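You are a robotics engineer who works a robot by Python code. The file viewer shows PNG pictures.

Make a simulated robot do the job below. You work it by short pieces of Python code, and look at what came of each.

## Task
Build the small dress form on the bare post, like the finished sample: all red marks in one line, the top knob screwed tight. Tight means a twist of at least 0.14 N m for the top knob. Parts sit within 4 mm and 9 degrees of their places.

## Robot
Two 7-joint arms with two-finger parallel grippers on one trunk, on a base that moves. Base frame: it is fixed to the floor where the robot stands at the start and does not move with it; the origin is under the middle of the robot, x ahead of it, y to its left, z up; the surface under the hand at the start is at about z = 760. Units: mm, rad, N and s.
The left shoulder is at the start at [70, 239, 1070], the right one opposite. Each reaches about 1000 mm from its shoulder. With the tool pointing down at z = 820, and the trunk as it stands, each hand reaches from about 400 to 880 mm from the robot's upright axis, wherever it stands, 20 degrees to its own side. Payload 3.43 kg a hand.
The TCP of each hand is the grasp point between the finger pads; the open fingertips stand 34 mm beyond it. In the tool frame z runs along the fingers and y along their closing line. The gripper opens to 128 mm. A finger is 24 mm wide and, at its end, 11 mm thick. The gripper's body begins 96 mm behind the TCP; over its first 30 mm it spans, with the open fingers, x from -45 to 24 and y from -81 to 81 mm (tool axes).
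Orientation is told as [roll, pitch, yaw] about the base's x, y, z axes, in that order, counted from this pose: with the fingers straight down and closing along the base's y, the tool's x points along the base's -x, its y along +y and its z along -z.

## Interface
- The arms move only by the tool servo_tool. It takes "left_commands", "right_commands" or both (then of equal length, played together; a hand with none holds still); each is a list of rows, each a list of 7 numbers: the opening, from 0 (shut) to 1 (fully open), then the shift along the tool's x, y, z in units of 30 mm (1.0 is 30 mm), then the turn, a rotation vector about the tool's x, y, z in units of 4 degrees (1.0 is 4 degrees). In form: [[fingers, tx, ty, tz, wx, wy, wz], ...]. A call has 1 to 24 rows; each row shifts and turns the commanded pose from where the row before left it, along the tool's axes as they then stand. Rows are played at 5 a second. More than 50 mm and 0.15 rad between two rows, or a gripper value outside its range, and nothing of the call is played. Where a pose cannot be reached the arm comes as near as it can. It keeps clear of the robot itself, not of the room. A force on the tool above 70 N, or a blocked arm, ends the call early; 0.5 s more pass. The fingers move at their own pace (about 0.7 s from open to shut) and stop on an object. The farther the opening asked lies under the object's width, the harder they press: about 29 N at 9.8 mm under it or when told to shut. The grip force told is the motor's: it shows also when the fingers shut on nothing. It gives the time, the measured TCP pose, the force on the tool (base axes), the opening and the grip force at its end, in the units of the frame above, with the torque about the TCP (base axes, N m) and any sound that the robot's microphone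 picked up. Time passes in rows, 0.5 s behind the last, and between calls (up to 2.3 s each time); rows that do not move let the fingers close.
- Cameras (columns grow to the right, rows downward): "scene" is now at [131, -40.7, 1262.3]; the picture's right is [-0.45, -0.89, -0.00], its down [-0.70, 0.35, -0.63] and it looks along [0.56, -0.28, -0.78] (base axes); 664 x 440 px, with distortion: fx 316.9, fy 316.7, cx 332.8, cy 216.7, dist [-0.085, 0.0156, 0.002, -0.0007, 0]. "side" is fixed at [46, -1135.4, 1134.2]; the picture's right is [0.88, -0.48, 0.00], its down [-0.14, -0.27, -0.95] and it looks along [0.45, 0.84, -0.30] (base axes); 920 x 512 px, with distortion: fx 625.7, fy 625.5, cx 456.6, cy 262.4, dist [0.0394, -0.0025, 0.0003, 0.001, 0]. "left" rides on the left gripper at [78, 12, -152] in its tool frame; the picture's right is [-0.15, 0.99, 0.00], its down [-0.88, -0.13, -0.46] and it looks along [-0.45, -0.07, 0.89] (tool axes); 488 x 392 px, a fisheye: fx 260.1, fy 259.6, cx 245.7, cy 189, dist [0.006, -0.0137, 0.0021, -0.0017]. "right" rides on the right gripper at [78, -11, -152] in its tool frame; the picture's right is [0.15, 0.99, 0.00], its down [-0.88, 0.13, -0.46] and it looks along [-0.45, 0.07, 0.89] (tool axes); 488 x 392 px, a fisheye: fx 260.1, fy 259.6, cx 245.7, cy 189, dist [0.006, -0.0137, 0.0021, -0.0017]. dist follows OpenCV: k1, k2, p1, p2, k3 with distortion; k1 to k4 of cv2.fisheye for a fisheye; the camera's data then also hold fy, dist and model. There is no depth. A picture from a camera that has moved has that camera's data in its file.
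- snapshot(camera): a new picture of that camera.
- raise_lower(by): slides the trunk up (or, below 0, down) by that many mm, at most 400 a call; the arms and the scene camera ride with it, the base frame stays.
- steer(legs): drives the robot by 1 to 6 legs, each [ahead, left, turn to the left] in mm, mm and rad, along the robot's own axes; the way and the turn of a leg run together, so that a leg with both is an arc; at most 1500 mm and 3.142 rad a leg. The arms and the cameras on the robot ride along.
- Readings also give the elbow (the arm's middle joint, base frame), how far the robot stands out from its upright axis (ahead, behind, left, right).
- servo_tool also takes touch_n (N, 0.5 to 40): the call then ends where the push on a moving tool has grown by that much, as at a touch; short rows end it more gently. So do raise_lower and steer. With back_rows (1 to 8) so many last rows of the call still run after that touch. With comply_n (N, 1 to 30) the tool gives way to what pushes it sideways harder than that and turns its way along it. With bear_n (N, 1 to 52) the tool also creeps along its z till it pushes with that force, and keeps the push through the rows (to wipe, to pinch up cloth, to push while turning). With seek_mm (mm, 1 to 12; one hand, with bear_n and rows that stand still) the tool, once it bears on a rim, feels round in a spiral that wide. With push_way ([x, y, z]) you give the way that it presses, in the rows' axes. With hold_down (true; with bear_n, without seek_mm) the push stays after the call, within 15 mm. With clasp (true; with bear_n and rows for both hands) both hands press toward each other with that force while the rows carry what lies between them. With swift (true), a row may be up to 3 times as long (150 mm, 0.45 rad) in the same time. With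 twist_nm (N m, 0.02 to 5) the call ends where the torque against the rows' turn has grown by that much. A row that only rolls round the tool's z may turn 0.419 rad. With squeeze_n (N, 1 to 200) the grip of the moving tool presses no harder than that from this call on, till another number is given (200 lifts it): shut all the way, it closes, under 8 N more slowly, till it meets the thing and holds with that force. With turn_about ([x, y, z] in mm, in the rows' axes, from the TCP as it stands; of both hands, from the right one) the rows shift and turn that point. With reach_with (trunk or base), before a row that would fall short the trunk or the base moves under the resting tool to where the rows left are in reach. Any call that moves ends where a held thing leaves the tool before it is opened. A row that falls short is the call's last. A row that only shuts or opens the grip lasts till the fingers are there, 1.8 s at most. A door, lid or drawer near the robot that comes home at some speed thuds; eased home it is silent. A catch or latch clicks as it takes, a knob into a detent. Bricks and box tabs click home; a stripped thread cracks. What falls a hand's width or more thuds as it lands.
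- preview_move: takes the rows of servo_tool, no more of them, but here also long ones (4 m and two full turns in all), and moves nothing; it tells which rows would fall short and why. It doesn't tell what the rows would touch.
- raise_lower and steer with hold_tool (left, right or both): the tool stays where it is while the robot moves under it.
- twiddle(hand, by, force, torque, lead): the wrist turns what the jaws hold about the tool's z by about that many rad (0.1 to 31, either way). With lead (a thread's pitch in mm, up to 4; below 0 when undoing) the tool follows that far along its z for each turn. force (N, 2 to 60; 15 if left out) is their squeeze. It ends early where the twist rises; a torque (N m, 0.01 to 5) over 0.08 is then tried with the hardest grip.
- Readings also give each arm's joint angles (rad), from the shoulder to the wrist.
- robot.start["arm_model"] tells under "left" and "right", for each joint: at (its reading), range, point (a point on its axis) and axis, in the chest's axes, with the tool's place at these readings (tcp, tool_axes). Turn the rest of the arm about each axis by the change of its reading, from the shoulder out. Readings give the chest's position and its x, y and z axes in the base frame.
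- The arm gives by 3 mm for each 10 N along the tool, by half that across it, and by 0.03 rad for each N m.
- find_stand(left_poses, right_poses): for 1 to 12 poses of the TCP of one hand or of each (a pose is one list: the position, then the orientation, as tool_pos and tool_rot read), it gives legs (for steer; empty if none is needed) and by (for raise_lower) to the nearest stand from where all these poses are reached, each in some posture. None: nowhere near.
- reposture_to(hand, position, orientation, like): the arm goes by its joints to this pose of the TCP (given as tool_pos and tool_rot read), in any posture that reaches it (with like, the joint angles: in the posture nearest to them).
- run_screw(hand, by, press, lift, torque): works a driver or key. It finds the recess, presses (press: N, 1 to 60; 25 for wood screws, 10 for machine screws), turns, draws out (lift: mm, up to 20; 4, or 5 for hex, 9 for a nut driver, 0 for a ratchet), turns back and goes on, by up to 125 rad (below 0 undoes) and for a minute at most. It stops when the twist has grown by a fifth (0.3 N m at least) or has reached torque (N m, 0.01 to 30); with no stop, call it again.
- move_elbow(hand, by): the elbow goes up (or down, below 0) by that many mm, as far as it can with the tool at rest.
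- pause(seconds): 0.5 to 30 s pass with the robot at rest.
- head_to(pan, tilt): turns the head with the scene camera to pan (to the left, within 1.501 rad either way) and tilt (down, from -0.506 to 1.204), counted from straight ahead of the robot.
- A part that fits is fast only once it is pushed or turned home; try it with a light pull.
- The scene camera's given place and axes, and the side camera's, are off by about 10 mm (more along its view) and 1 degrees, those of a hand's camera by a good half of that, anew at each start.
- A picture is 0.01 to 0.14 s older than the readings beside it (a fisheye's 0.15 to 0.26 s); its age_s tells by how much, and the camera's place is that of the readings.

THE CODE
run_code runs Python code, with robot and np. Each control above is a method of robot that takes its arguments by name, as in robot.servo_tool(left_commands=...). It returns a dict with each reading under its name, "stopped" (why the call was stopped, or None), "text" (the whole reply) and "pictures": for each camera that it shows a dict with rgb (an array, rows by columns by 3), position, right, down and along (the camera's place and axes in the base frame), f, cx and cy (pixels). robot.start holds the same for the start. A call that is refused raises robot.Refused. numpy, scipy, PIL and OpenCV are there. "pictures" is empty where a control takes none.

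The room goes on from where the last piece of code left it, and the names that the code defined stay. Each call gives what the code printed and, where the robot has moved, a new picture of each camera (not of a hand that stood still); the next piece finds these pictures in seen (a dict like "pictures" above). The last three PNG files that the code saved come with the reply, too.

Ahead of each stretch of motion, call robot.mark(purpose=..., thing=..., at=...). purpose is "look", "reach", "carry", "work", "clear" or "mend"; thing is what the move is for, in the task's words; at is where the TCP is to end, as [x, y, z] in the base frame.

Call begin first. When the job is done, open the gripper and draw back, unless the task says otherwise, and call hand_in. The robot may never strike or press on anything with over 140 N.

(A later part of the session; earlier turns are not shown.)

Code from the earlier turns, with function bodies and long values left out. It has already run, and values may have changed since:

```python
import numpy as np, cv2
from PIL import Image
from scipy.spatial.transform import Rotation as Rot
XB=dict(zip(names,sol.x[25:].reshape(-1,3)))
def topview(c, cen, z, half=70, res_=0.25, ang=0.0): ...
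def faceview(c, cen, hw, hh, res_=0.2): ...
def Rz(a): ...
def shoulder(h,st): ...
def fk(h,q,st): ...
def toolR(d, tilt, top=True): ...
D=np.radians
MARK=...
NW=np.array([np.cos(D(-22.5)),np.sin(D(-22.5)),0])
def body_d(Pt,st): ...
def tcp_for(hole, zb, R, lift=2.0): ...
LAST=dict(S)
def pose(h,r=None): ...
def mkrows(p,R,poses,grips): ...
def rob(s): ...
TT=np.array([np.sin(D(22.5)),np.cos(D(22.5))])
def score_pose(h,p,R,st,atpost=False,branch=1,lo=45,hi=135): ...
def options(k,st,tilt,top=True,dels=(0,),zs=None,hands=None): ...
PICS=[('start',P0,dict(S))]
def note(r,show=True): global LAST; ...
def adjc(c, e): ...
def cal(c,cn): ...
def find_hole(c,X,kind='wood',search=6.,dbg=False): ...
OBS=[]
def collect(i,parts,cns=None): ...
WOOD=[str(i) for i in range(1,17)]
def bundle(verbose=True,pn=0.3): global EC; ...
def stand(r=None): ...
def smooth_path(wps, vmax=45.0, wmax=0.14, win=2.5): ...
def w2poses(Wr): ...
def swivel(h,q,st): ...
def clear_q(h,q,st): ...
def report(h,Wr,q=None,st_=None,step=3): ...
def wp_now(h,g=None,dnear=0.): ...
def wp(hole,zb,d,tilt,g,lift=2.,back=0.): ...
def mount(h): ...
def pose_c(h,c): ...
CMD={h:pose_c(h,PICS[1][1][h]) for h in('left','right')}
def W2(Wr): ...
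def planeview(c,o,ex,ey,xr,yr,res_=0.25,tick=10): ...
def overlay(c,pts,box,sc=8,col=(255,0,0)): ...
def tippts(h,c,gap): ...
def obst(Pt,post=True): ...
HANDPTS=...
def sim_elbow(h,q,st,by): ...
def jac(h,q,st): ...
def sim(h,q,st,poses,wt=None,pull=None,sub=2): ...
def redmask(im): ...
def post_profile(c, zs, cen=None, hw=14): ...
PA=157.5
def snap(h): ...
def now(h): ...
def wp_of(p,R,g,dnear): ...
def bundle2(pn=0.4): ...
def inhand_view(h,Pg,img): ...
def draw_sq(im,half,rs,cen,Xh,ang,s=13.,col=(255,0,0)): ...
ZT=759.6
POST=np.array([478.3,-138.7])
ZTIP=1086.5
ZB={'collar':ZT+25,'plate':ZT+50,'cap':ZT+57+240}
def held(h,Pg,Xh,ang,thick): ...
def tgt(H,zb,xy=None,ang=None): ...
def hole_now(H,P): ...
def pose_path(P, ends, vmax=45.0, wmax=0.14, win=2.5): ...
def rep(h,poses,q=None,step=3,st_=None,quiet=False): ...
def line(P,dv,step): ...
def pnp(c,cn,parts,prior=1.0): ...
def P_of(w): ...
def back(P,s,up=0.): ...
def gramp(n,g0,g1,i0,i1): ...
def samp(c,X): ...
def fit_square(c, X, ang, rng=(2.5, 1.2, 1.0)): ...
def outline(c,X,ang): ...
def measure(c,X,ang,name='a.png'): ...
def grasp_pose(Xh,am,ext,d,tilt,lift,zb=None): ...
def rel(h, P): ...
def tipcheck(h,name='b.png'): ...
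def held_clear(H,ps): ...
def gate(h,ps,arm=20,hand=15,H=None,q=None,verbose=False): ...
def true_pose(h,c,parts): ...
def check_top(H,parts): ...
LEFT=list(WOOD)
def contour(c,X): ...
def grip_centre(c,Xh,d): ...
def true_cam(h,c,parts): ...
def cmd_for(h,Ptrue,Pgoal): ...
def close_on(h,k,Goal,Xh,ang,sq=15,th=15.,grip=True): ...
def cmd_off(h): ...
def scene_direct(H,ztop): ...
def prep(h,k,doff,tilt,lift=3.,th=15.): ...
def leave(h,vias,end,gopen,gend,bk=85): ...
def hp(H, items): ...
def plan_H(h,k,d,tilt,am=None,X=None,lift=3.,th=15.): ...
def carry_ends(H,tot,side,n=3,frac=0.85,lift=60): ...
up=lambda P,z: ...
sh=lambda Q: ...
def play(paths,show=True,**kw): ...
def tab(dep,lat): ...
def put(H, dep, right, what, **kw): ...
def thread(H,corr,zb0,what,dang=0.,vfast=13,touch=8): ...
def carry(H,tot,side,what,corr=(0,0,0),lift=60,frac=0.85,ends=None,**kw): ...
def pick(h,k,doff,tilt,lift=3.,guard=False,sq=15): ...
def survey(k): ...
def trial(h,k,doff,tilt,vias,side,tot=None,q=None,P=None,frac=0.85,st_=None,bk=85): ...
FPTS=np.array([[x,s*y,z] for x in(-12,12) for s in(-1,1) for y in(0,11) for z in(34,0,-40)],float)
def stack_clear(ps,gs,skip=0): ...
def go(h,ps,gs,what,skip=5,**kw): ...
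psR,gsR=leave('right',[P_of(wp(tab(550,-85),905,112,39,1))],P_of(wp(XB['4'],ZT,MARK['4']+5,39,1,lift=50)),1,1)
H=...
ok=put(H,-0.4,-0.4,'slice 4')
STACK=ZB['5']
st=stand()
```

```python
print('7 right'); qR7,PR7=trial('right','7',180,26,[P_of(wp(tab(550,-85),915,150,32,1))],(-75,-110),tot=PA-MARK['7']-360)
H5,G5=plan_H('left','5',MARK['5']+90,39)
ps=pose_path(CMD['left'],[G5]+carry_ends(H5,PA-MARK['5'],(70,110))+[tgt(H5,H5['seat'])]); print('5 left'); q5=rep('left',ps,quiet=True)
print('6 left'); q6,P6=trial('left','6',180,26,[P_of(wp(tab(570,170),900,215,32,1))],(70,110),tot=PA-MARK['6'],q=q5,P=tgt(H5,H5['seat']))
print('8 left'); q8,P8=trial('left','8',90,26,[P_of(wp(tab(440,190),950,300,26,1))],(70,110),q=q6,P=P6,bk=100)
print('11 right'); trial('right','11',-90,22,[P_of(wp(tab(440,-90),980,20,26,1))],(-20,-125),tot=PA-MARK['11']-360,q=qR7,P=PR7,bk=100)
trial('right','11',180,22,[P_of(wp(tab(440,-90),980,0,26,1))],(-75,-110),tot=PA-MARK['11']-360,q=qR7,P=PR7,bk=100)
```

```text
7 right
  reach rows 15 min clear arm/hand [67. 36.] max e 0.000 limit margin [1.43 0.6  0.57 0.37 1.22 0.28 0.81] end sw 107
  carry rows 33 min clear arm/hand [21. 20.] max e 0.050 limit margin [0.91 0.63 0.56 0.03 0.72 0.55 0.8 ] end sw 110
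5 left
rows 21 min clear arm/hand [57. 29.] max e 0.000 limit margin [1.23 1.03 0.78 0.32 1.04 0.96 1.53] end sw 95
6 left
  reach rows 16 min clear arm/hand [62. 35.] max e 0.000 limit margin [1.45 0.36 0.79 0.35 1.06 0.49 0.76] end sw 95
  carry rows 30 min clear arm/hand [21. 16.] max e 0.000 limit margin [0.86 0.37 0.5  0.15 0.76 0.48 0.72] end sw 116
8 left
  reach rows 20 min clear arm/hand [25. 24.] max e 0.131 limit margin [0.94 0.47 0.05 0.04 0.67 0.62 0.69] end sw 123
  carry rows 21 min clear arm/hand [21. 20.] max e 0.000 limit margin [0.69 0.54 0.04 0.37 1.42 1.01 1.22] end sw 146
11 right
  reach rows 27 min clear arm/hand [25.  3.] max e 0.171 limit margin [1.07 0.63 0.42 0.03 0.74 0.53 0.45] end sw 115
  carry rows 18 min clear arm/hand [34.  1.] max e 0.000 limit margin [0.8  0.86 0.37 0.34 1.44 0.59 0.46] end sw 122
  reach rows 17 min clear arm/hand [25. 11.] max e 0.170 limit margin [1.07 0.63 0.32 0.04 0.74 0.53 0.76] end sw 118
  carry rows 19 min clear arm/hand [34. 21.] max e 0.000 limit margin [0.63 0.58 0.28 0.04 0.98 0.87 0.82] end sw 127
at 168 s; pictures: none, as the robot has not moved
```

```python
def both(hl,psl,gsl,G,what,sq=15,th=15.):
    sc=stack_clear(psl,gsl,5); print('stack',sc)
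    if not(gate(hl,psl) and sc[0]>=8 and gate(G['h'],G['ps'],hand=8,arm=15)): return None
    robot.mark(purpose='reach',thing=what,at=G['ps'][-1][0].round().tolist())
    r=play({hl:(psl,gsl),G['h']:(G['ps'],G['gs'])})
    if r['stopped'] or 'short' in r['text']: return None
    k=G['k']; H=close_on(G['h'],k,G['Goal'],G['Xh'],G['ang'],sq=sq,th=th); LEFT.remove(k); H['seat']=ZB[k]+0.5; return H
psR,gsR=leave('right',[P_of(wp(tab(550,-85),915,160,32,1))],P_of(wp(XB['7'],ZT,MARK['7']+180,26,1,lift=50)),1,0.85)
G=prep('left','5',90,39,lift=2.5)
H=both('right',psR,gsR,G,'slice 5 (left hand); the right lets go of slice 4 and goes to slice 7')
if H: P=carry(H,PA-H['ang'],(70,110),'slice 5')
```

```text
5 pnp 3 [ 0.4  0.9 -0.4]
hole [713.98 109.96 774.6 ] ang 156.2 size (np.float64(12.73), np.float64(12.62)) | outline ang 155.9 back/front/right/left [-35.9  35.  -51.2  45.7] | blob (array([714.12, 109.86]), np.float64(-23.8))
width 70.7 contact along -4.7 -2.2 across 0.5
stack (40, 9)
rows 17 clear arm/hand [61. 29.] at [0 7] held [99 99] e 0.000 margins [1.43 0.59 0.6  0.32 1.29 0.26 0.81] sw 105 | every row is in reach | OK
rows 7 clear arm/hand [288. 250.] at [6 6] held [99 99] e 0.000 margins [1.78 1.36 0.99 1.04 1.84 0.99 1.5 ] sw 100 | every row is in reach | OK
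r t 172.8 [ 254.1 -341.   846.6] err [ 1.1 -0.8  1.2] [-0.2 -0.1 -0.2] F [-0.6, -0.4, 0.7] gap 108.9 sw 104
l t 172.8 [722.1 123.8 798.3] err [ 0.5 -2.   1.9] [ 0.2 -0.4 -0. ] F [-0.2, -0.4, -0.3] gap 90.5 sw 99
l t 174.2 [721.9 123.7 797.9] err [ 0.3 -2.1  1.5] [ 0.2 -0.3  0. ] F [0.7, 0.1, 0.2] gap 71.5 sw 99
pnp 2 [-0.56 -3.11  0.59]
hole [713.64 113.88 774.6 ] ang 154.6 size (np.float64(12.78), np.float64(12.79)) | outline ang 156.1 back/front/right/left [-35.6  35.  -51.1  45.7] | blob (array([713.65, 113.8 ]), np.float64(-24.8))
rows 17 clear arm/hand [145.  71.] at [16 15] held [  8. 249.] e 0.000 margins [1.23 1.05 1.   0.35 1.52 0.94 1.52] sw 91 | every row is in reach | OK
rows 8 clear arm/hand [57. 29.] at [7 7] held [99 99] e 0.000 margins [1.27 1.04 0.8  0.33 1.06 1.11 2.91] sw 95 | every row | OK
l t 178.9 [ 483.3 -126.9 1131.4] err [-3.  -1.2  0.4] [-0.2 -0.3 -0.2] F [-0.4, -0.5, -0.2] gap 71.5 sw 91
n 4 hole bottom [ 475.45 -139.96 1094.69] off [-2.85 -1.26] ang 157.2 tilt [-0.32  0.26] raw off [-2.92 -1.58]
pnp depth -2.15 right 2.26 | scene right (hole, post) None
at 179 s; pictures: scene, right, left, side, b.png, a.png
```

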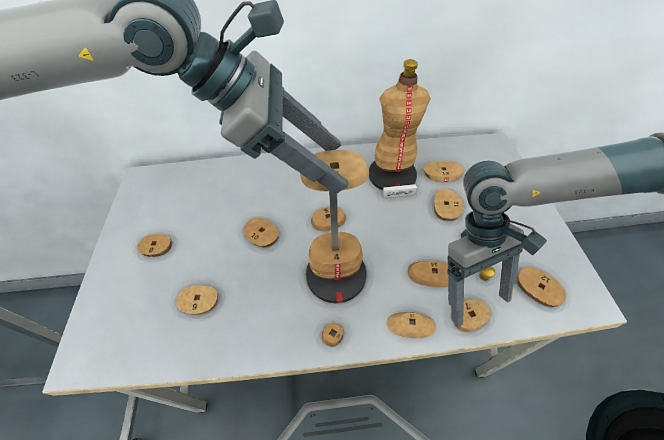

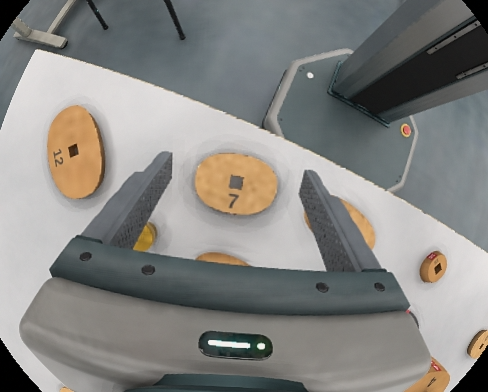

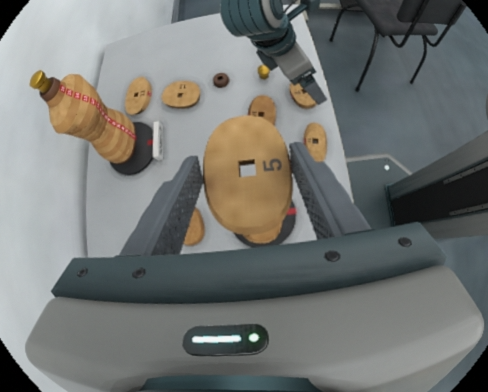

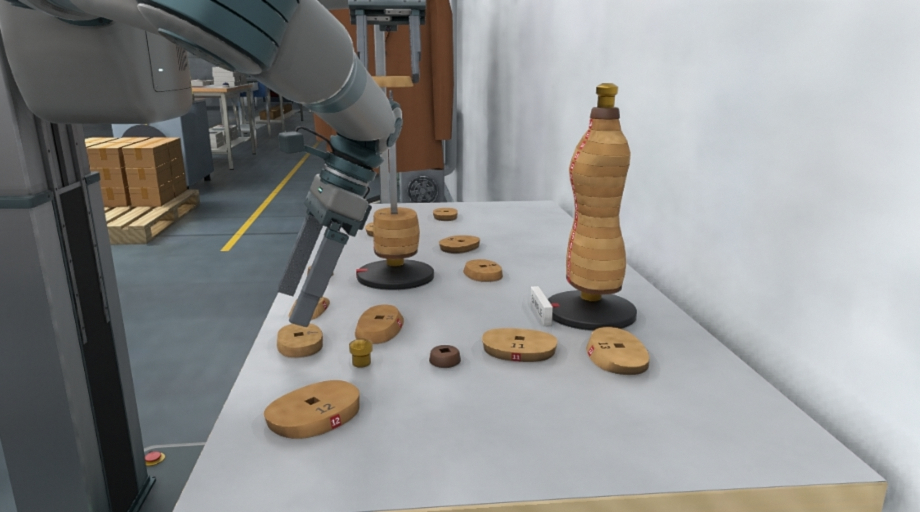

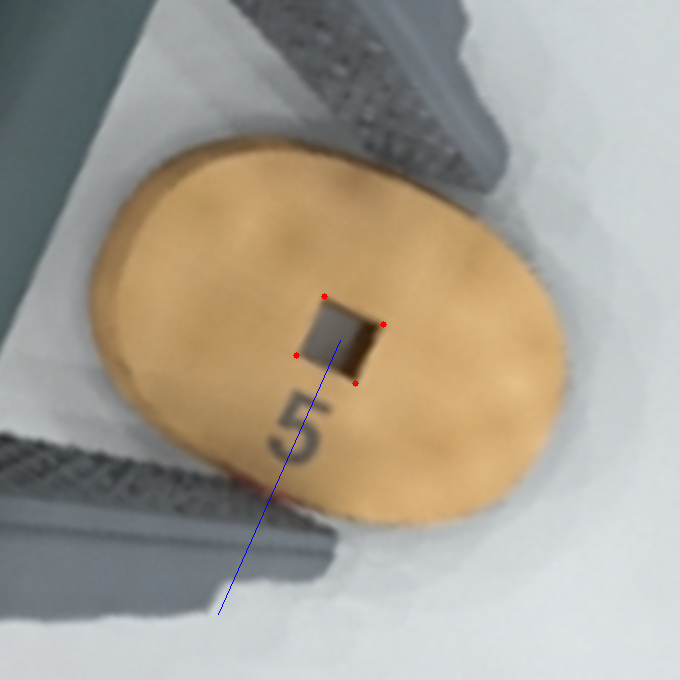

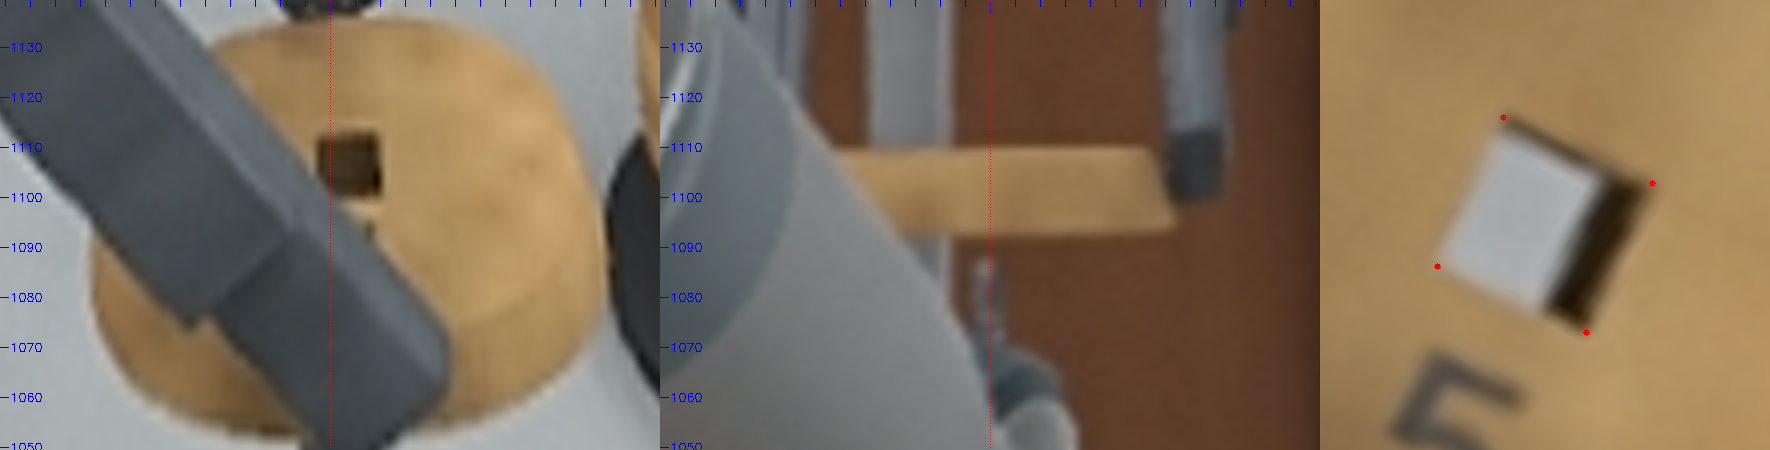

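```python
def scene_direct(H,ztop):
    cs=true_cam('scene',snap('scene'),LEFT); o,rt=post_profile(cs,[z for z in(930,945,960,975,990,1005,1020) if z>H['seat']+8] or [1045])
    g=(o[:,1]>11)&(o[:,1]<13.6); po=np.median(o[g,0]) if g.any() else np.nan
    rs=0.25; im=topview(cs,POST,ztop,16,rs).astype(np.float32); b=cv2.blur(im[...,2]*0.5+im[...,0]*0.5,(40,40)); n=b.shape[0]
    b[:28]=b[-28:]=999; b[:,:28]=b[:,-28:]=999; j,i=np.unravel_index(b.argmin(),b.shape)
    X,a,sz=fit_square(cs,[POST[0]+16-(j+.5)*rs,POST[1]+16-(i+.5)*rs,ztop],PA,rng=(1.5,1.2))
    d=X[:2]-POST; return 'scene depth %.2f right %.2f (post %.2f) size %.1f %.1f'%(d@NW[:2],-d@TT,po,*sz)
print(scene_direct(H,1109.7))
```

```text
scene depth -3.74 right 3.42 (post 0.24) size 13.4 12.5
at 179 s; pictures: none, as the robot has not moved
```

```python
if put(H,-1.5,2.9,'slice 5'):
    STACK=ZB['6']
    psL,gsL=leave('left',[P_of(wp(tab(585,165),905,215,32,1))],P_of(wp(XB['6'],ZT,MARK['6']+180,27,1,lift=50)),0.76,0.9)
    go('left',psL,gsL,'slice 6, after letting go of slice 5')
```

```text
l t 181.9 [ 487.5 -124.8 1082.4] err [-1.3 -1.2  1.6] [-0.2 -0.3 -0.2] F [-1.2, 0.6, -0.1] gap 71.5 sw 93
l t 185.3 [ 486.7 -125.6  920.7] err [-2.1 -2.   0.4] [-0.2 -0.2 -0.4] F [-3.4, 2.0, 0.6] gap 71.5 sw 95
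l t 186.7 [ 487.6 -124.8  915.7] err [-0.9 -1.4  0.3] [-0.4 -0.1 -0.4] F [-1.0, 1.1, -0.3] gap 71.5 sw 95
NOTE stopped in row 4 (left hand): the force on the tool changed by as much as w {}
seat: underside 878.2, expected 877.1 n 7 xy [-0.2  0.8]
stack (47, 5)
rows 17 clear arm/hand [58. 30.] at [0 0] held [99 99] e 0.000 margins [1.46 0.41 0.81 0.35 1.07 0.43 0.82] sw 94 | every row is in reach | OK
l t 190.9 [ 636.3 -199.8  848.3] err [ 1.3 -0.   3. ] [ 0.1 -0.3  0.1] F [-0.5, -0.2, 1.1] gap 115.0 sw 93
at 191 s; pictures: scene, left, side
```

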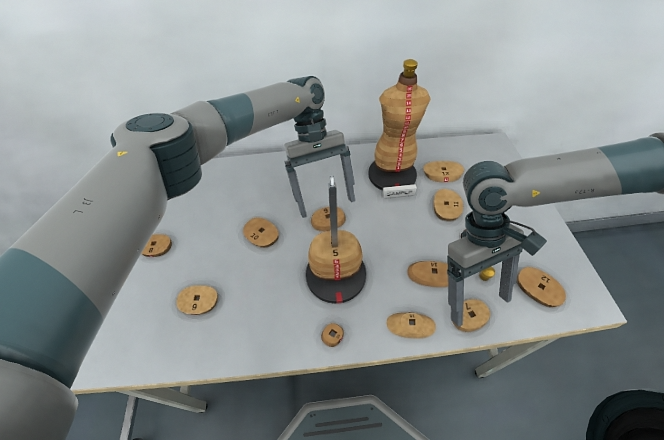

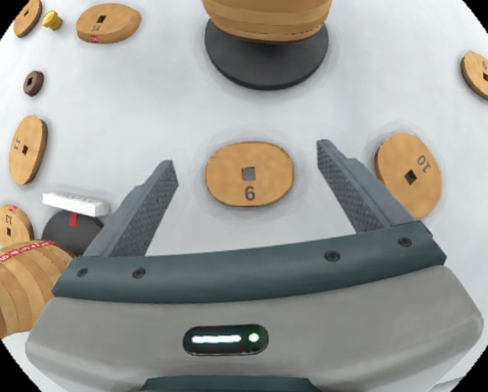

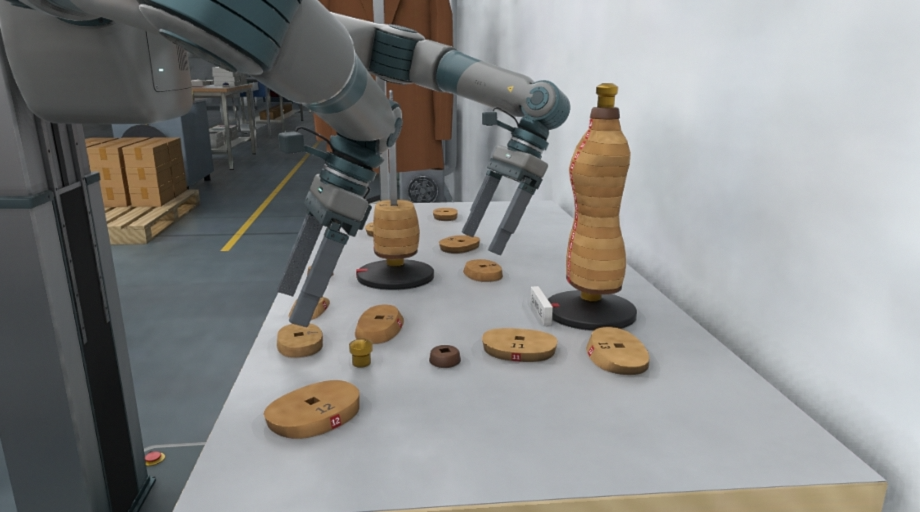

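```python
P,n=true_pose('left',snap('left'),LEFT); cs=cal(snap('side'),'side')
im=faceview(cs,(*(P[0]+P[1]@np.array([77.5,11.5,-152.4]))[:2],990),110,75,0.25)
Image.fromarray(im).save('a.png'); print(n,P[0],P[0]+P[1]@np.array([77.5,11.5,-152.4]),'at the seat the hand stands higher by',ZB['6']+0.5+2.5-(ZT+50))
```

```text
5 [ 635.273 -200.442  848.391] [ 636.228 -189.312 1019.387] at the seat the hand stands higher by 85.0
at 191 s; pictures: a.png
```

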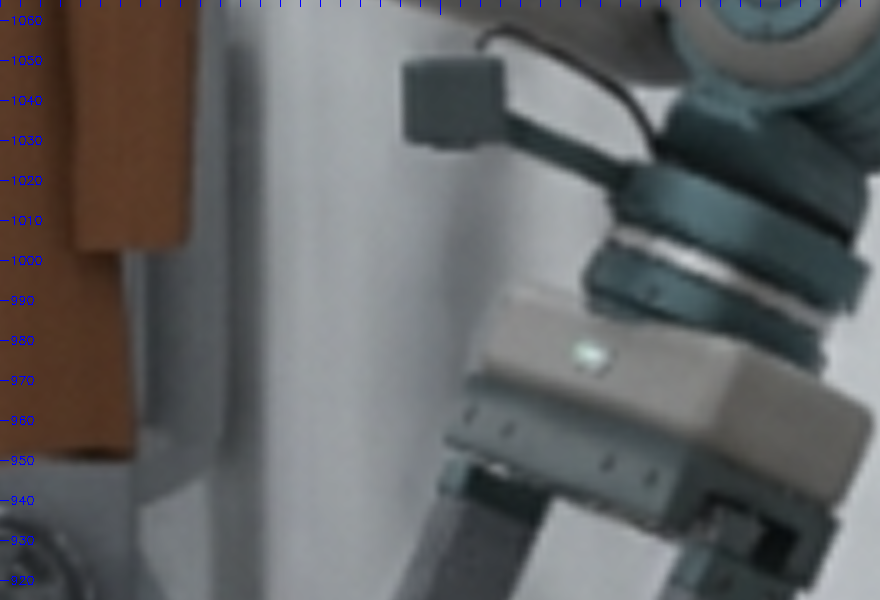

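```python
def clear_q(h,q,st):
    p,R,El,W=fk(h,q,st); Sh=shoulder(h,st); t=np.linspace(0,1,12)[:,None]
    return min((obst(El*(1-t)+W*t)-45).min(),(obst(Sh*(1-t)+El*t)-58).min(),(obst(W+70*t*R[:,2])-40).min()),obst(p+HANDPTS@R.T).min()
H=pick('left','6',180,27,lift=2.2,guard=True)
if H:
    a0=H['ang']; tot=PA-a0; X=H['Xh'][:2]
    ends=hp(H,[(X,ZT+60,a0),(tab(650,80),920,a0+tot*0.25),(tab(635,100),1020,a0+tot*0.55),(tab(610,95),ZTIP+24,a0+tot*0.85),(tab(515,60),ZTIP+20,a0+tot*0.98),(POST,ZTIP+8,PA)])
    P=carry(H,tot,None,'slice 6',ends=ends)
```

```text
6 pnp 5 [ 0.3 -0.6  3. ]
hole [ 627.36 -198.77  774.6 ] ang -8.8 size (np.float64(13.18), np.float64(13.09)) | outline ang -10.8 back/front/right/left [-31.6  32.3 -42.6  44. ] | blob (array([ 627.29, -198.69]), np.float64(-8.1))
width 86.5 contact along -0.9 -0.2 across -0.7
rows 7 clear arm/hand [115.  83.] at [6 6] held [99 99] e 0.000 margins [1.63 0.32 0.84 0.51 1.6  0.43 0.66] sw 93 | every row is in reach | OK
l t 194.3 [ 637.7 -198.9  796.7] err [2.4 0.1 2.2] [ 0.2 -0.2  0.2] F [-0.3, 0.7, -0.4] gap 106.6 sw 93
l t 195.8 [ 636.6 -199.7  798.4] err [ 1.2 -0.7  3.9] [ 0.4 -0.4  0. ] F [-0.4, 0.0, 0.2] gap 89.4 sw 93
pnp 2 [-0.07 -1.23 -1.01]
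hole [ 626.75 -197.01  774.6 ] ang -10.0 size (np.float64(12.98), np.float64(13.0)) | outline ang -10.6 back/front/right/left [-31.   32.5 -43.3  43.7] | blob (array([ 626.61, -197.05]), np.float64(-11.0))
rows 27 clear arm/hand [118.  53.] at [ 0 16] held [  8. 144.] e 0.000 margins [0.88 0.34 0.8  0.27 1.18 0.42 0.68] sw 116 | every row is in reach | OK
rows 7 clear arm/hand [37. 15.] at [6 6] held [99 99] e 0.000 margins [0.92 0.48 0.5  0.23 0.73 0.61 0.7 ] sw 116 | every row | OK
l t 199.2 [ 629.4 -145.4 1044.1] err [0.6 0.5 3.3] [-0.1 -0.2 -0.3] F [0.1, 0.0, -0.7] gap 89.4 sw 100
l t 202.4 [ 468.6 -134.4 1133.7] err [-1.5 -0.1  1.3] [ 0.3 -0.8 -0.2] F [0.1, 0.2, 0.0] gap 89.4 sw 120
n 6 hole bottom [ 475.4  -137.59 1095.14] off [-2.9   1.11] ang 157.3 tilt [-0.8 -0.2] raw off [-0.48  0.03]
pnp depth -3.11 right 0.08 | scene right (hole, post) scene depth -3.27 right 0.88 (post 0.43) size 10.5 13.0
at 202 s; pictures: scene, left, side, b.png, a.png
```

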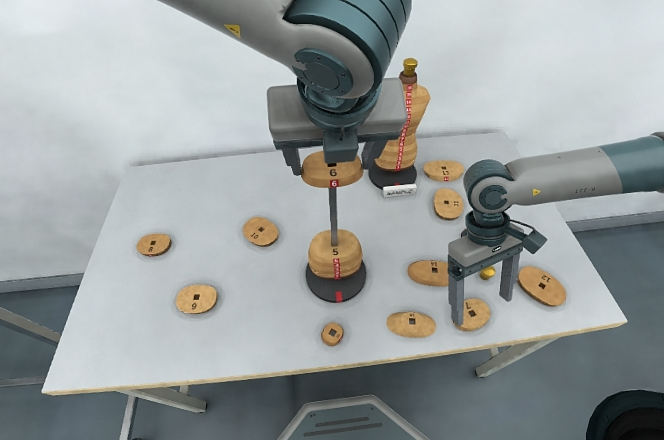

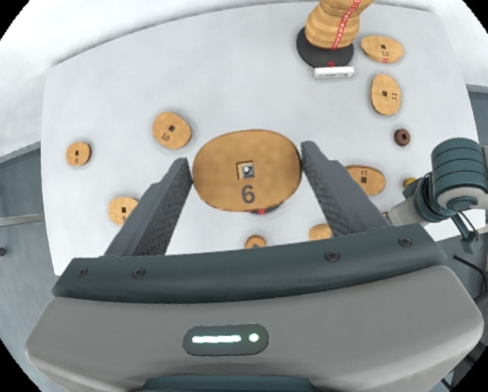

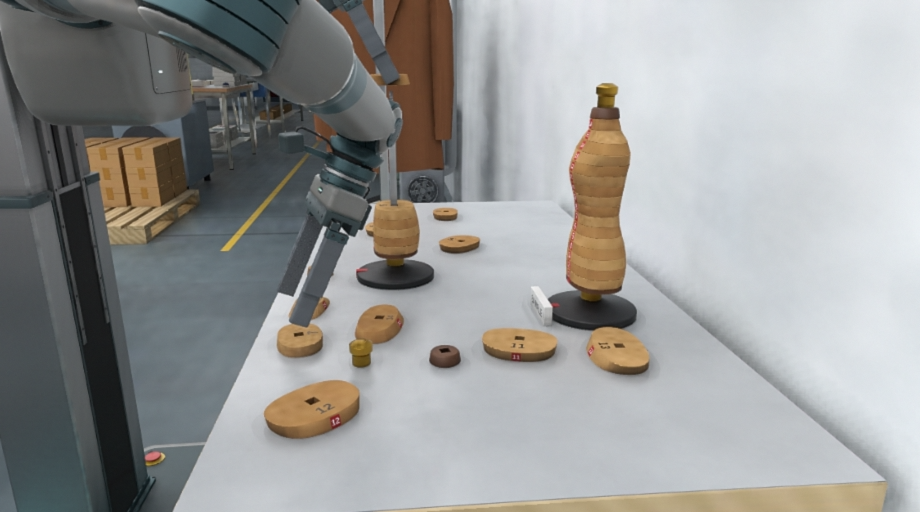

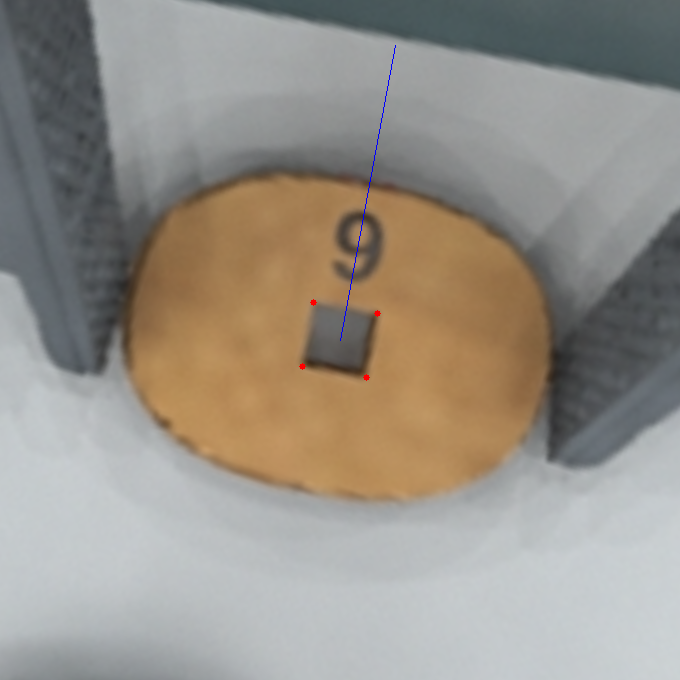

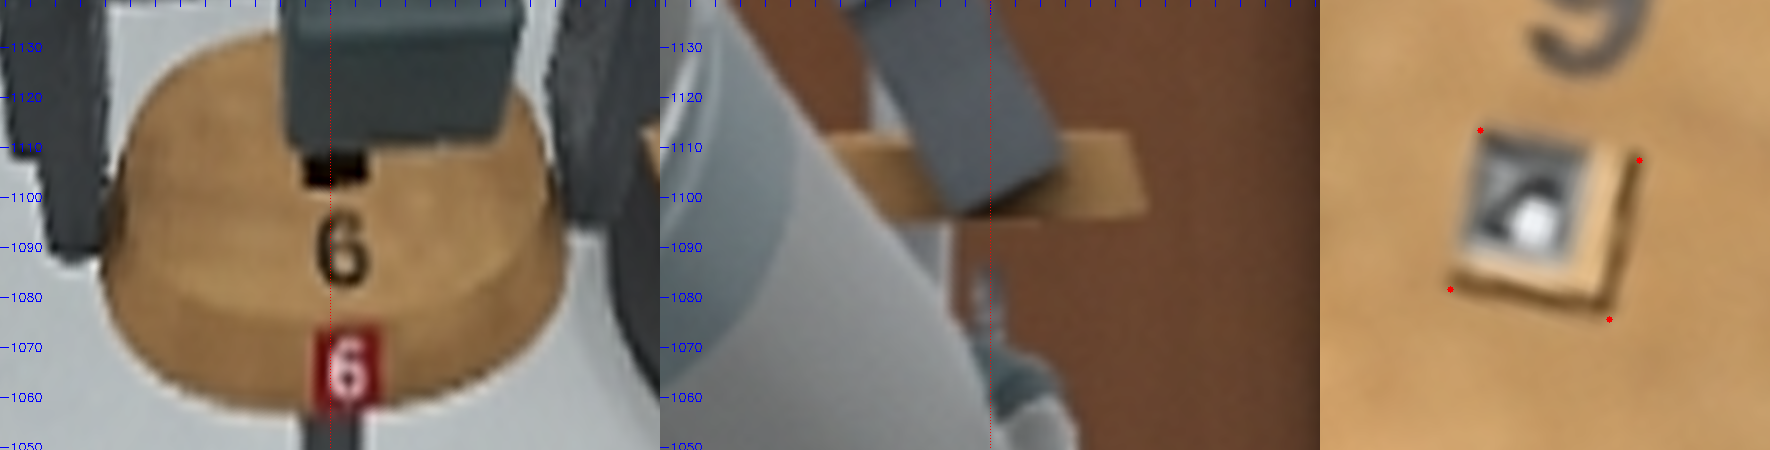

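```python
def stud_rel(H,px,py,below):
    # px,py: place in the third panel of a.png; gives the hole's offset from the post as (depth, right)
    cv_=inhand_view(H['h'],H['Pg'],H['img']); Xa=H['Xh']+np.array([-(py-225)*0.08,-(px-1545)*0.08,0]); d_=Xa-cv_['position']; Xt=Xa+d_/-d_[2]*below
    v=-(Rz(D(PA-H['ang']))@(Xt-H['Xh'])); return round(float(v@NW),2),round(float(-v[:2]@TT),2)
print(stud_rel(H,1532,218,26),stud_rel(H,1520,195,48))
CMD['left']=(CMD['left'][0],Rot.from_rotvec(D([0,-0.28,-0.05])).as_matrix()@CMD['left'][1])
def thread(H,corr,zb0,what,drot=(0,0,0),vfast=13,touch=8):
    h=H['h']; seat=H['seat']; P=CMD[h]; R=Rot.from_rotvec(D(drot)).as_matrix()@P[1]; P1=(P[0]+np.array([corr[0],corr[1],-2])+(P[1]-R)@H['t'],R)
    z1=max(ZTIP-24-min(H['th'],15)-3,seat-4); ps=[P1]+line(P1,[0,0,z1-zb0+2],5); ps+=[ps[-1]]*(2 if z1>seat else 0)
    if np.hypot(*corr)>3: ps=[((P[0]+P1[0])/2+np.array([corr[0],corr[1],0])*0.2+[0,0,0.7],R)]+ps
    robot.mark(purpose='carry',thing=what,at=(P1[0]+[0,0,seat-zb0+2]).round().tolist())
    r=play({h:(ps,[0]*len(ps))},touch_n=touch)
    if r['stopped'] or z1<=seat-3.9: return r
    def ease(r):
        F=np.array(r[h+'_ft_force'])[:2]; m=np.linalg.norm(F); d=F/m*min(0.25+m/6,1.5) if m>1.5 else F*0; return np.array([*d,0])
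    P=CMD[h]; e=ease(r)
    if z1-seat>45:
        ps=pose_path(P,[(P[0]+e+[0,0,-15],P[1]),(P[0]+e+[0,0,seat+7-z1],P[1])],vmax=vfast,win=2); r=play({h:(ps,[0]*len(ps))}); z1=seat+7; e=ease(r)
        if r['stopped'] or np.linalg.norm(r[h+'_ft_force'])>14: print('force!'); return r
    ps=line(CMD[h],e+[0,0,seat-5-z1],4); r=play({h:(ps,[0]*len(ps))},touch_n=5)
    return r
H['hb'][2]=1096.3
ok=put(H,-0.9,0.3,'slice 6',drot=(0,0.5,0)); print(ok); STACK=ZB['7']
```

```text
(-1.5, 0.37) (-1.06, 0.04)
l t 205.9 [ 471.8 -135.5 1081.3] err [ 0.6 -1.1  0.6] [ 0.3 -0.2 -0.2] F [-1.0, 0.0, -0.7] gap 89.4 sw 120
l t 209.1 [ 471.4 -135.2  937. ] err [ 0.1 -0.9  1.7] [ 0.1 -0.3 -0. ] F [-0.1, -0.2, -0.8] gap 89.4 sw 119
l t 210.4 [ 472.2 -134.9  929.9] err [ 0.9 -0.6  1.7] [ 0.1 -0.2 -0. ] F [-1.4, -0.2, -0.9] gap 89.4 sw 119
NOTE stopped in row 3 (left hand): the force on the tool changed by as much as w {}
seat: underside 890.9, expected 892.1 n 4 xy [0.4 0.6]
True
at 210 s; pictures: scene, left, side
```

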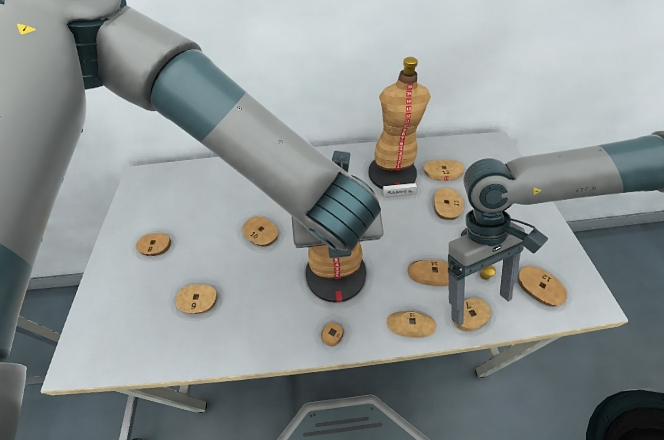

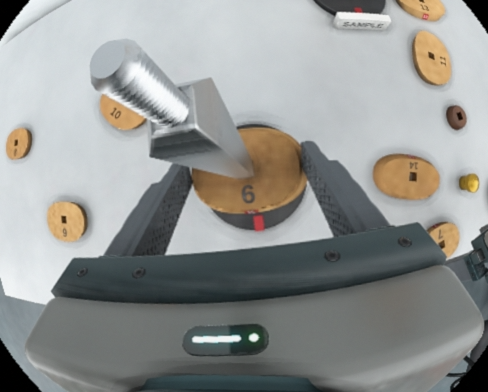

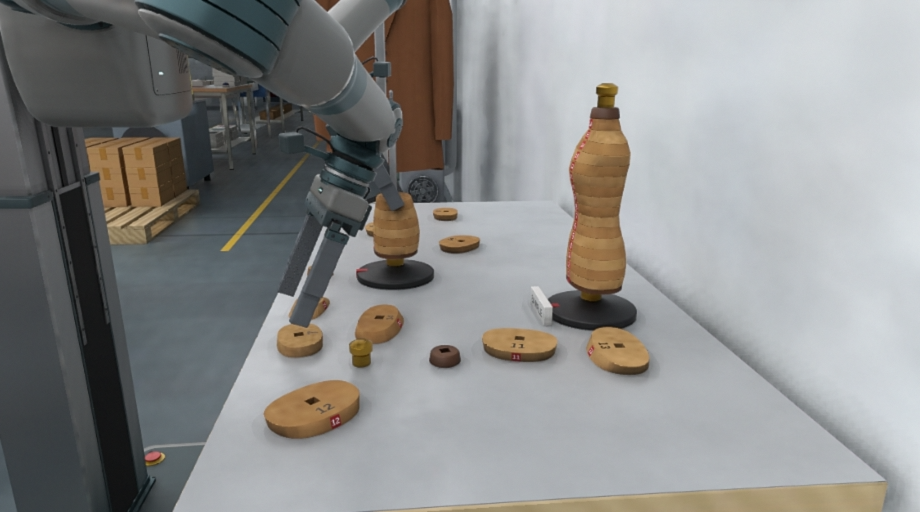

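```python
def dirv(d): return np.array([np.cos(D(d)),np.sin(D(d))])
def leave2(h,ends,gopen,gend,v0=22):
    P=CMD[h]; ps=pose_path(P,ends,vmax=[v0]+[45]*(len(ends)-1))
    return [P,P]+ps,np.r_[gopen,gopen,gramp(len(ps),gopen,gend,len(ps)-8,len(ps)-2)]
P=CMD['left']; MARK['8']=148
ends=[back(P,35),P_of(wp(POST-45*dirv(295),945,295,27,1)),P_of(wp(tab(520,200),930,258,27,1)),P_of(wp(XB['8'],ZT,MARK['8']+90,27,1,lift=50))]
psL,gsL=leave2('left',ends,0.86,0.72)
G=prep('right','7',180,27,lift=2.5)
H=both('left',psL,gsL,G,'slice 7 (right hand); the left lets go of slice 6 and goes to slice 8')
if H:
    a0=H['ang']; tot=PA-a0-360; X=H['Xh'][:2]
    ends=hp(H,[(X,ZT+60,a0),(tab(450,-195),910,a0+tot*0.22),(tab(535,-140),1010,a0+tot*0.5),(tab(560,-45),ZTIP+24,a0+tot*0.8),(tab(508,36),ZTIP+20,a0+tot*0.97),(POST,ZTIP+8,PA)])
    P=carry(H,tot,None,'slice 7',ends=ends)
```

```text
7 pnp 3 [-1.3 -1.8 -1.4]
hole [ 245.92 -339.35  774.6 ] ang -7.5 size (np.float64(13.09), np.float64(12.99)) | outline ang -9.2 back/front/right/left [-28.5  31.8 -41.3  41. ] | blob (array([ 245.92, -339.37]), np.float64(-8.5))
width 82.1 contact along -0.5 -0.5 across 0.2
stack (22, 5)
rows 24 clear arm/hand [36. 14.] at [1 0] held [99 99] e 0.000 margins [0.83 0.46 0.06 0.05 0.59 0.67 0.68] sw 120 | every row is in reach | NOT OK
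0 [ 470. -134.  929.] [ 1.79  0.06 -2.1   2.24 -2.12  1.33  2.32] e0.000 sw119 [36. 14.]
3 [ 464. -131.  944.] [ 1.82  0.06 -2.07  2.27 -2.09  1.34  2.32] e0.000 sw119 [44. 29.]
6 [ 456. -113.  969.] [ 1.89  0.16 -2.09  2.39 -2.16  1.22  2.1 ] e0.000 sw121 [65. 48.]
9 [461. -90. 980.] [ 1.97  0.32 -2.18  2.46 -2.27  0.96  1.68] e0.000 sw123 [86. 66.]
12 [517. -41. 974.] [ 2.14  0.48 -2.5   2.35 -2.2   0.43  1.02] e0.000 sw135 [132.  70.]
15 [589.  27. 950.] [ 2.05  0.76 -2.48  2.12 -1.32  0.47 -0.42] e0.000 sw126 [224. 155.]
18 [674. 119. 904.] [ 1.85  0.97 -2.34  1.82 -1.04  0.74 -1.11] e0.000 sw119 [335. 279.]
21 [756. 209. 858.] [ 1.66  0.99 -2.22  1.41 -0.85  0.98 -1.65] e0.000 sw119 [280. 242.]
23 [778. 233. 845.] [ 1.6   0.97 -2.19  1.26 -0.8   1.06 -1.79] e0.000 sw120 [265. 228.]
rows 24 min clear arm/hand [36. 14.] max e 0.000 limit margin [0.83 0.46 0.06 0.05 0.59 0.67 0.68] end sw 120
at 210 s; pictures: scene, side
```

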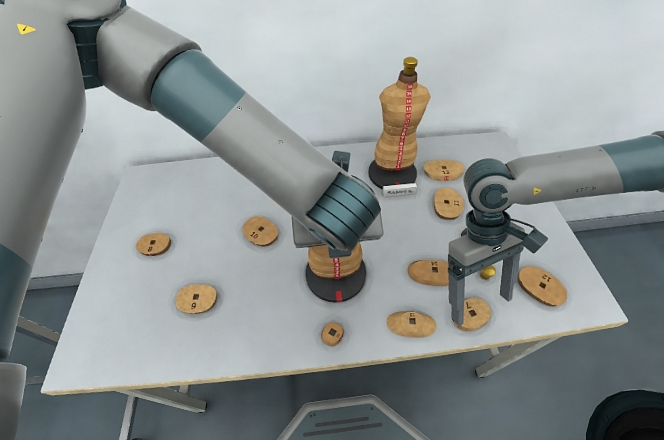

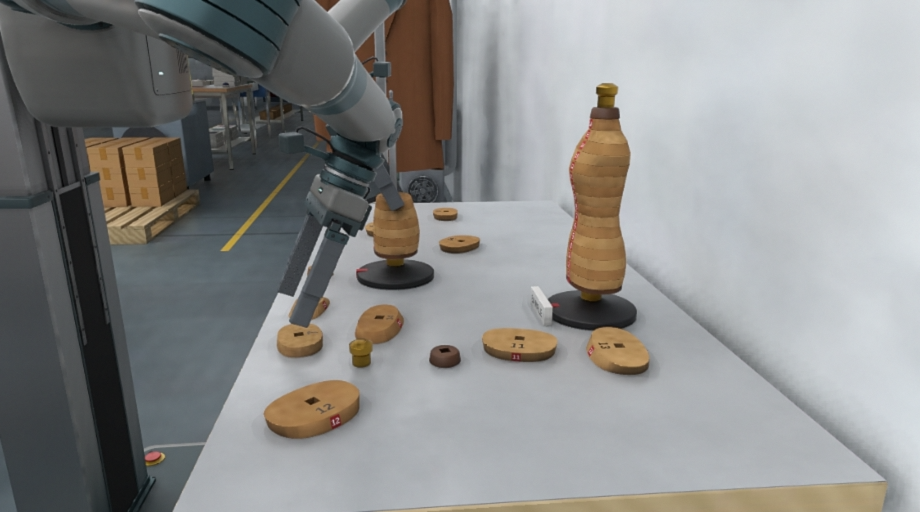

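```python
FPTS=np.array([[x,s*y,z] for x in(-12,12) for s in(-1,1) for y in(0,11) for z in(34,0,-40)],float)
FP2=np.array([[x,y,z] for x in(-14,0,14) for y in(0,8,18) for z in np.arange(34,-97,-10)],float)
def finger_post(ps,gs):
    out=[]
    for (A,B),g in zip(zip(ps,ps[1:]),gs[1:]):
        for t in(0.5,1):
            p=A[0]*(1-t)+B[0]*t; R=B[1] if t==1 else Rot.from_matrix([A[1],B[1]]).mean().as_matrix()
            F=np.vstack([FP2+[0,g*64,0],FP2*[1,-1,1]-[0,g*64,0]]); out.append(obst(p+F@R.T).min())
    return round(min(out)),int(np.argmin(out))//2
def both(hl,psl,gsl,G,what,sq=15,th=15.):
    sc=stack_clear(psl,gsl,5); fp=finger_post(psl,gsl); print('stack',sc,'fingers',fp)
    if not(gate(hl,psl,hand=12) and sc[0]>=8 and fp[0]>=10 and gate(G['h'],G['ps'],hand=8,arm=15)): return None
    robot.mark(purpose='reach',thing=what,at=G['ps'][-1][0].round().tolist())
    r=play({hl:(psl,gsl),G['h']:(G['ps'],G['gs'])})
    if r['stopped'] or 'short' in r['text']: return None
    k=G['k']; H=close_on(G['h'],k,G['Goal'],G['Xh'],G['ang'],sq=sq,th=th); LEFT.remove(k); H['seat']=ZB[k]+0.5; return H
def go(h,ps,gs,what,skip=5,**kw):
    sc=stack_clear(ps,gs,skip); fp=finger_post(ps,gs); print('stack',sc,'fingers',fp)
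    if gate(h,ps,hand=12,**kw) and sc[0]>=8 and fp[0]>=10:
        robot.mark(purpose='reach',thing=what,at=ps[-1][0].round().tolist())
        r=play({h:(ps,gs)}); return r['stopped'] is None and 'short' not in r['text']
ends=[back(P,32),P_of(wp(POST-32*dirv(285),940,285,27,1)),P_of(wp(tab(520,200),930,255,27,1)),P_of(wp(XB['8'],ZT,MARK['8']+90,27,1,lift=50))]
psL,gsL=leave2('left',ends,0.86,0.72)
H=both('left',psL,gsL,G,'slice 7 (right hand); the left lets go of slice 6 and goes to slice 8')
if H:
    a0=H['ang']; tot=PA-a0-360; X=H['Xh'][:2]
    ends=hp(H,[(X,ZT+60,a0),(tab(450,-195),910,a0+tot*0.22),(tab(535,-140),1010,a0+tot*0.5),(tab(560,-45),ZTIP+24,a0+tot*0.8),(tab(508,36),ZTIP+20,a0+tot*0.97),(POST,ZTIP+8,PA)])
    P=carry(H,tot,None,'slice 7',ends=ends)
```

```text
stack (19, 5) fingers (38, 10)
rows 24 clear arm/hand [36. 14.] at [1 0] held [99 99] e 0.000 margins [0.84 0.46 0.04 0.11 0.6  0.67 0.68] sw 121 | every row is in reach | OK
rows 7 clear arm/hand [193. 168.] at [0 6] held [99 99] e 0.000 margins [1.57 1.3  0.6  0.33 1.26 0.54 0.83] sw 106 | every row is in reach | OK
l t 215.9 [781.2 232.4 844.8] err [ 3.  -0.6 -0.5] [-0.1 -0.   0.1] F [-0.4, -0.1, 0.1] gap 91.9 sw 114
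r t 215.9 [ 256.4 -338.6  800.9] err [1.1 0.4 1.6] [-0.2 -0.3 -0.4] F [0.1, -1.0, -0.3] gap 101.8 sw 106
r t 217.4 [ 256.  -338.7  800.8] err [0.7 0.3 1.6] [-0.3  0.  -0.4] F [-0.5, 0.3, 0.7] gap 81.9 sw 106
pnp 3 [0.97 1.21 0.9 ]
hole [ 245.97 -339.18  774.6 ] ang -9.1 size (np.float64(13.08), np.float64(12.79)) | outline ang -9.0 back/front/right/left [-28.1  32.  -41.2  41.6] | blob (array([ 246.06, -339.24]), np.float64(-8.8))
rows 30 clear arm/hand [169.  27.] at [29 23] held [  8. 150.] e 0.000 margins [0.88 0.7  0.61 0.18 1.18 0.53 0.83] sw 114 | every row is in reach | OK
rows 7 clear arm/hand [36. 22.] at [6 5] held [99 99] e 0.000 margins [0.93 0.6  0.52 0.15 0.71 0.59 0.76] sw 113 | every row | OK
r t 221.0 [ 431.5 -340.8 1044.2] err [0.3 0.1 2.3] [ 0.2 -0.4 -0.3] F [0.1, -0.6, -0.7] gap 81.9 sw 93
r t 224.9 [ 472.6 -135.  1134.7] err [1.8 0.2 1.3] [-0.2 -0.4 -0.1] F [0.5, -0.5, -1.0] gap 81.9 sw 114
n 8 hole bottom [ 479.59 -138.56 1094.63] off [1.29 0.14] ang 157.4 tilt [-0.41  0.25] raw off [ 2.6  -0.79]
pnp depth 1.14 right -0.63 | scene right (hole, post) scene depth -0.84 right -1.78 (post 0.29) size 11.3 12.8
at 225 s; pictures: scene, right, left, side, b.png, a.png
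```

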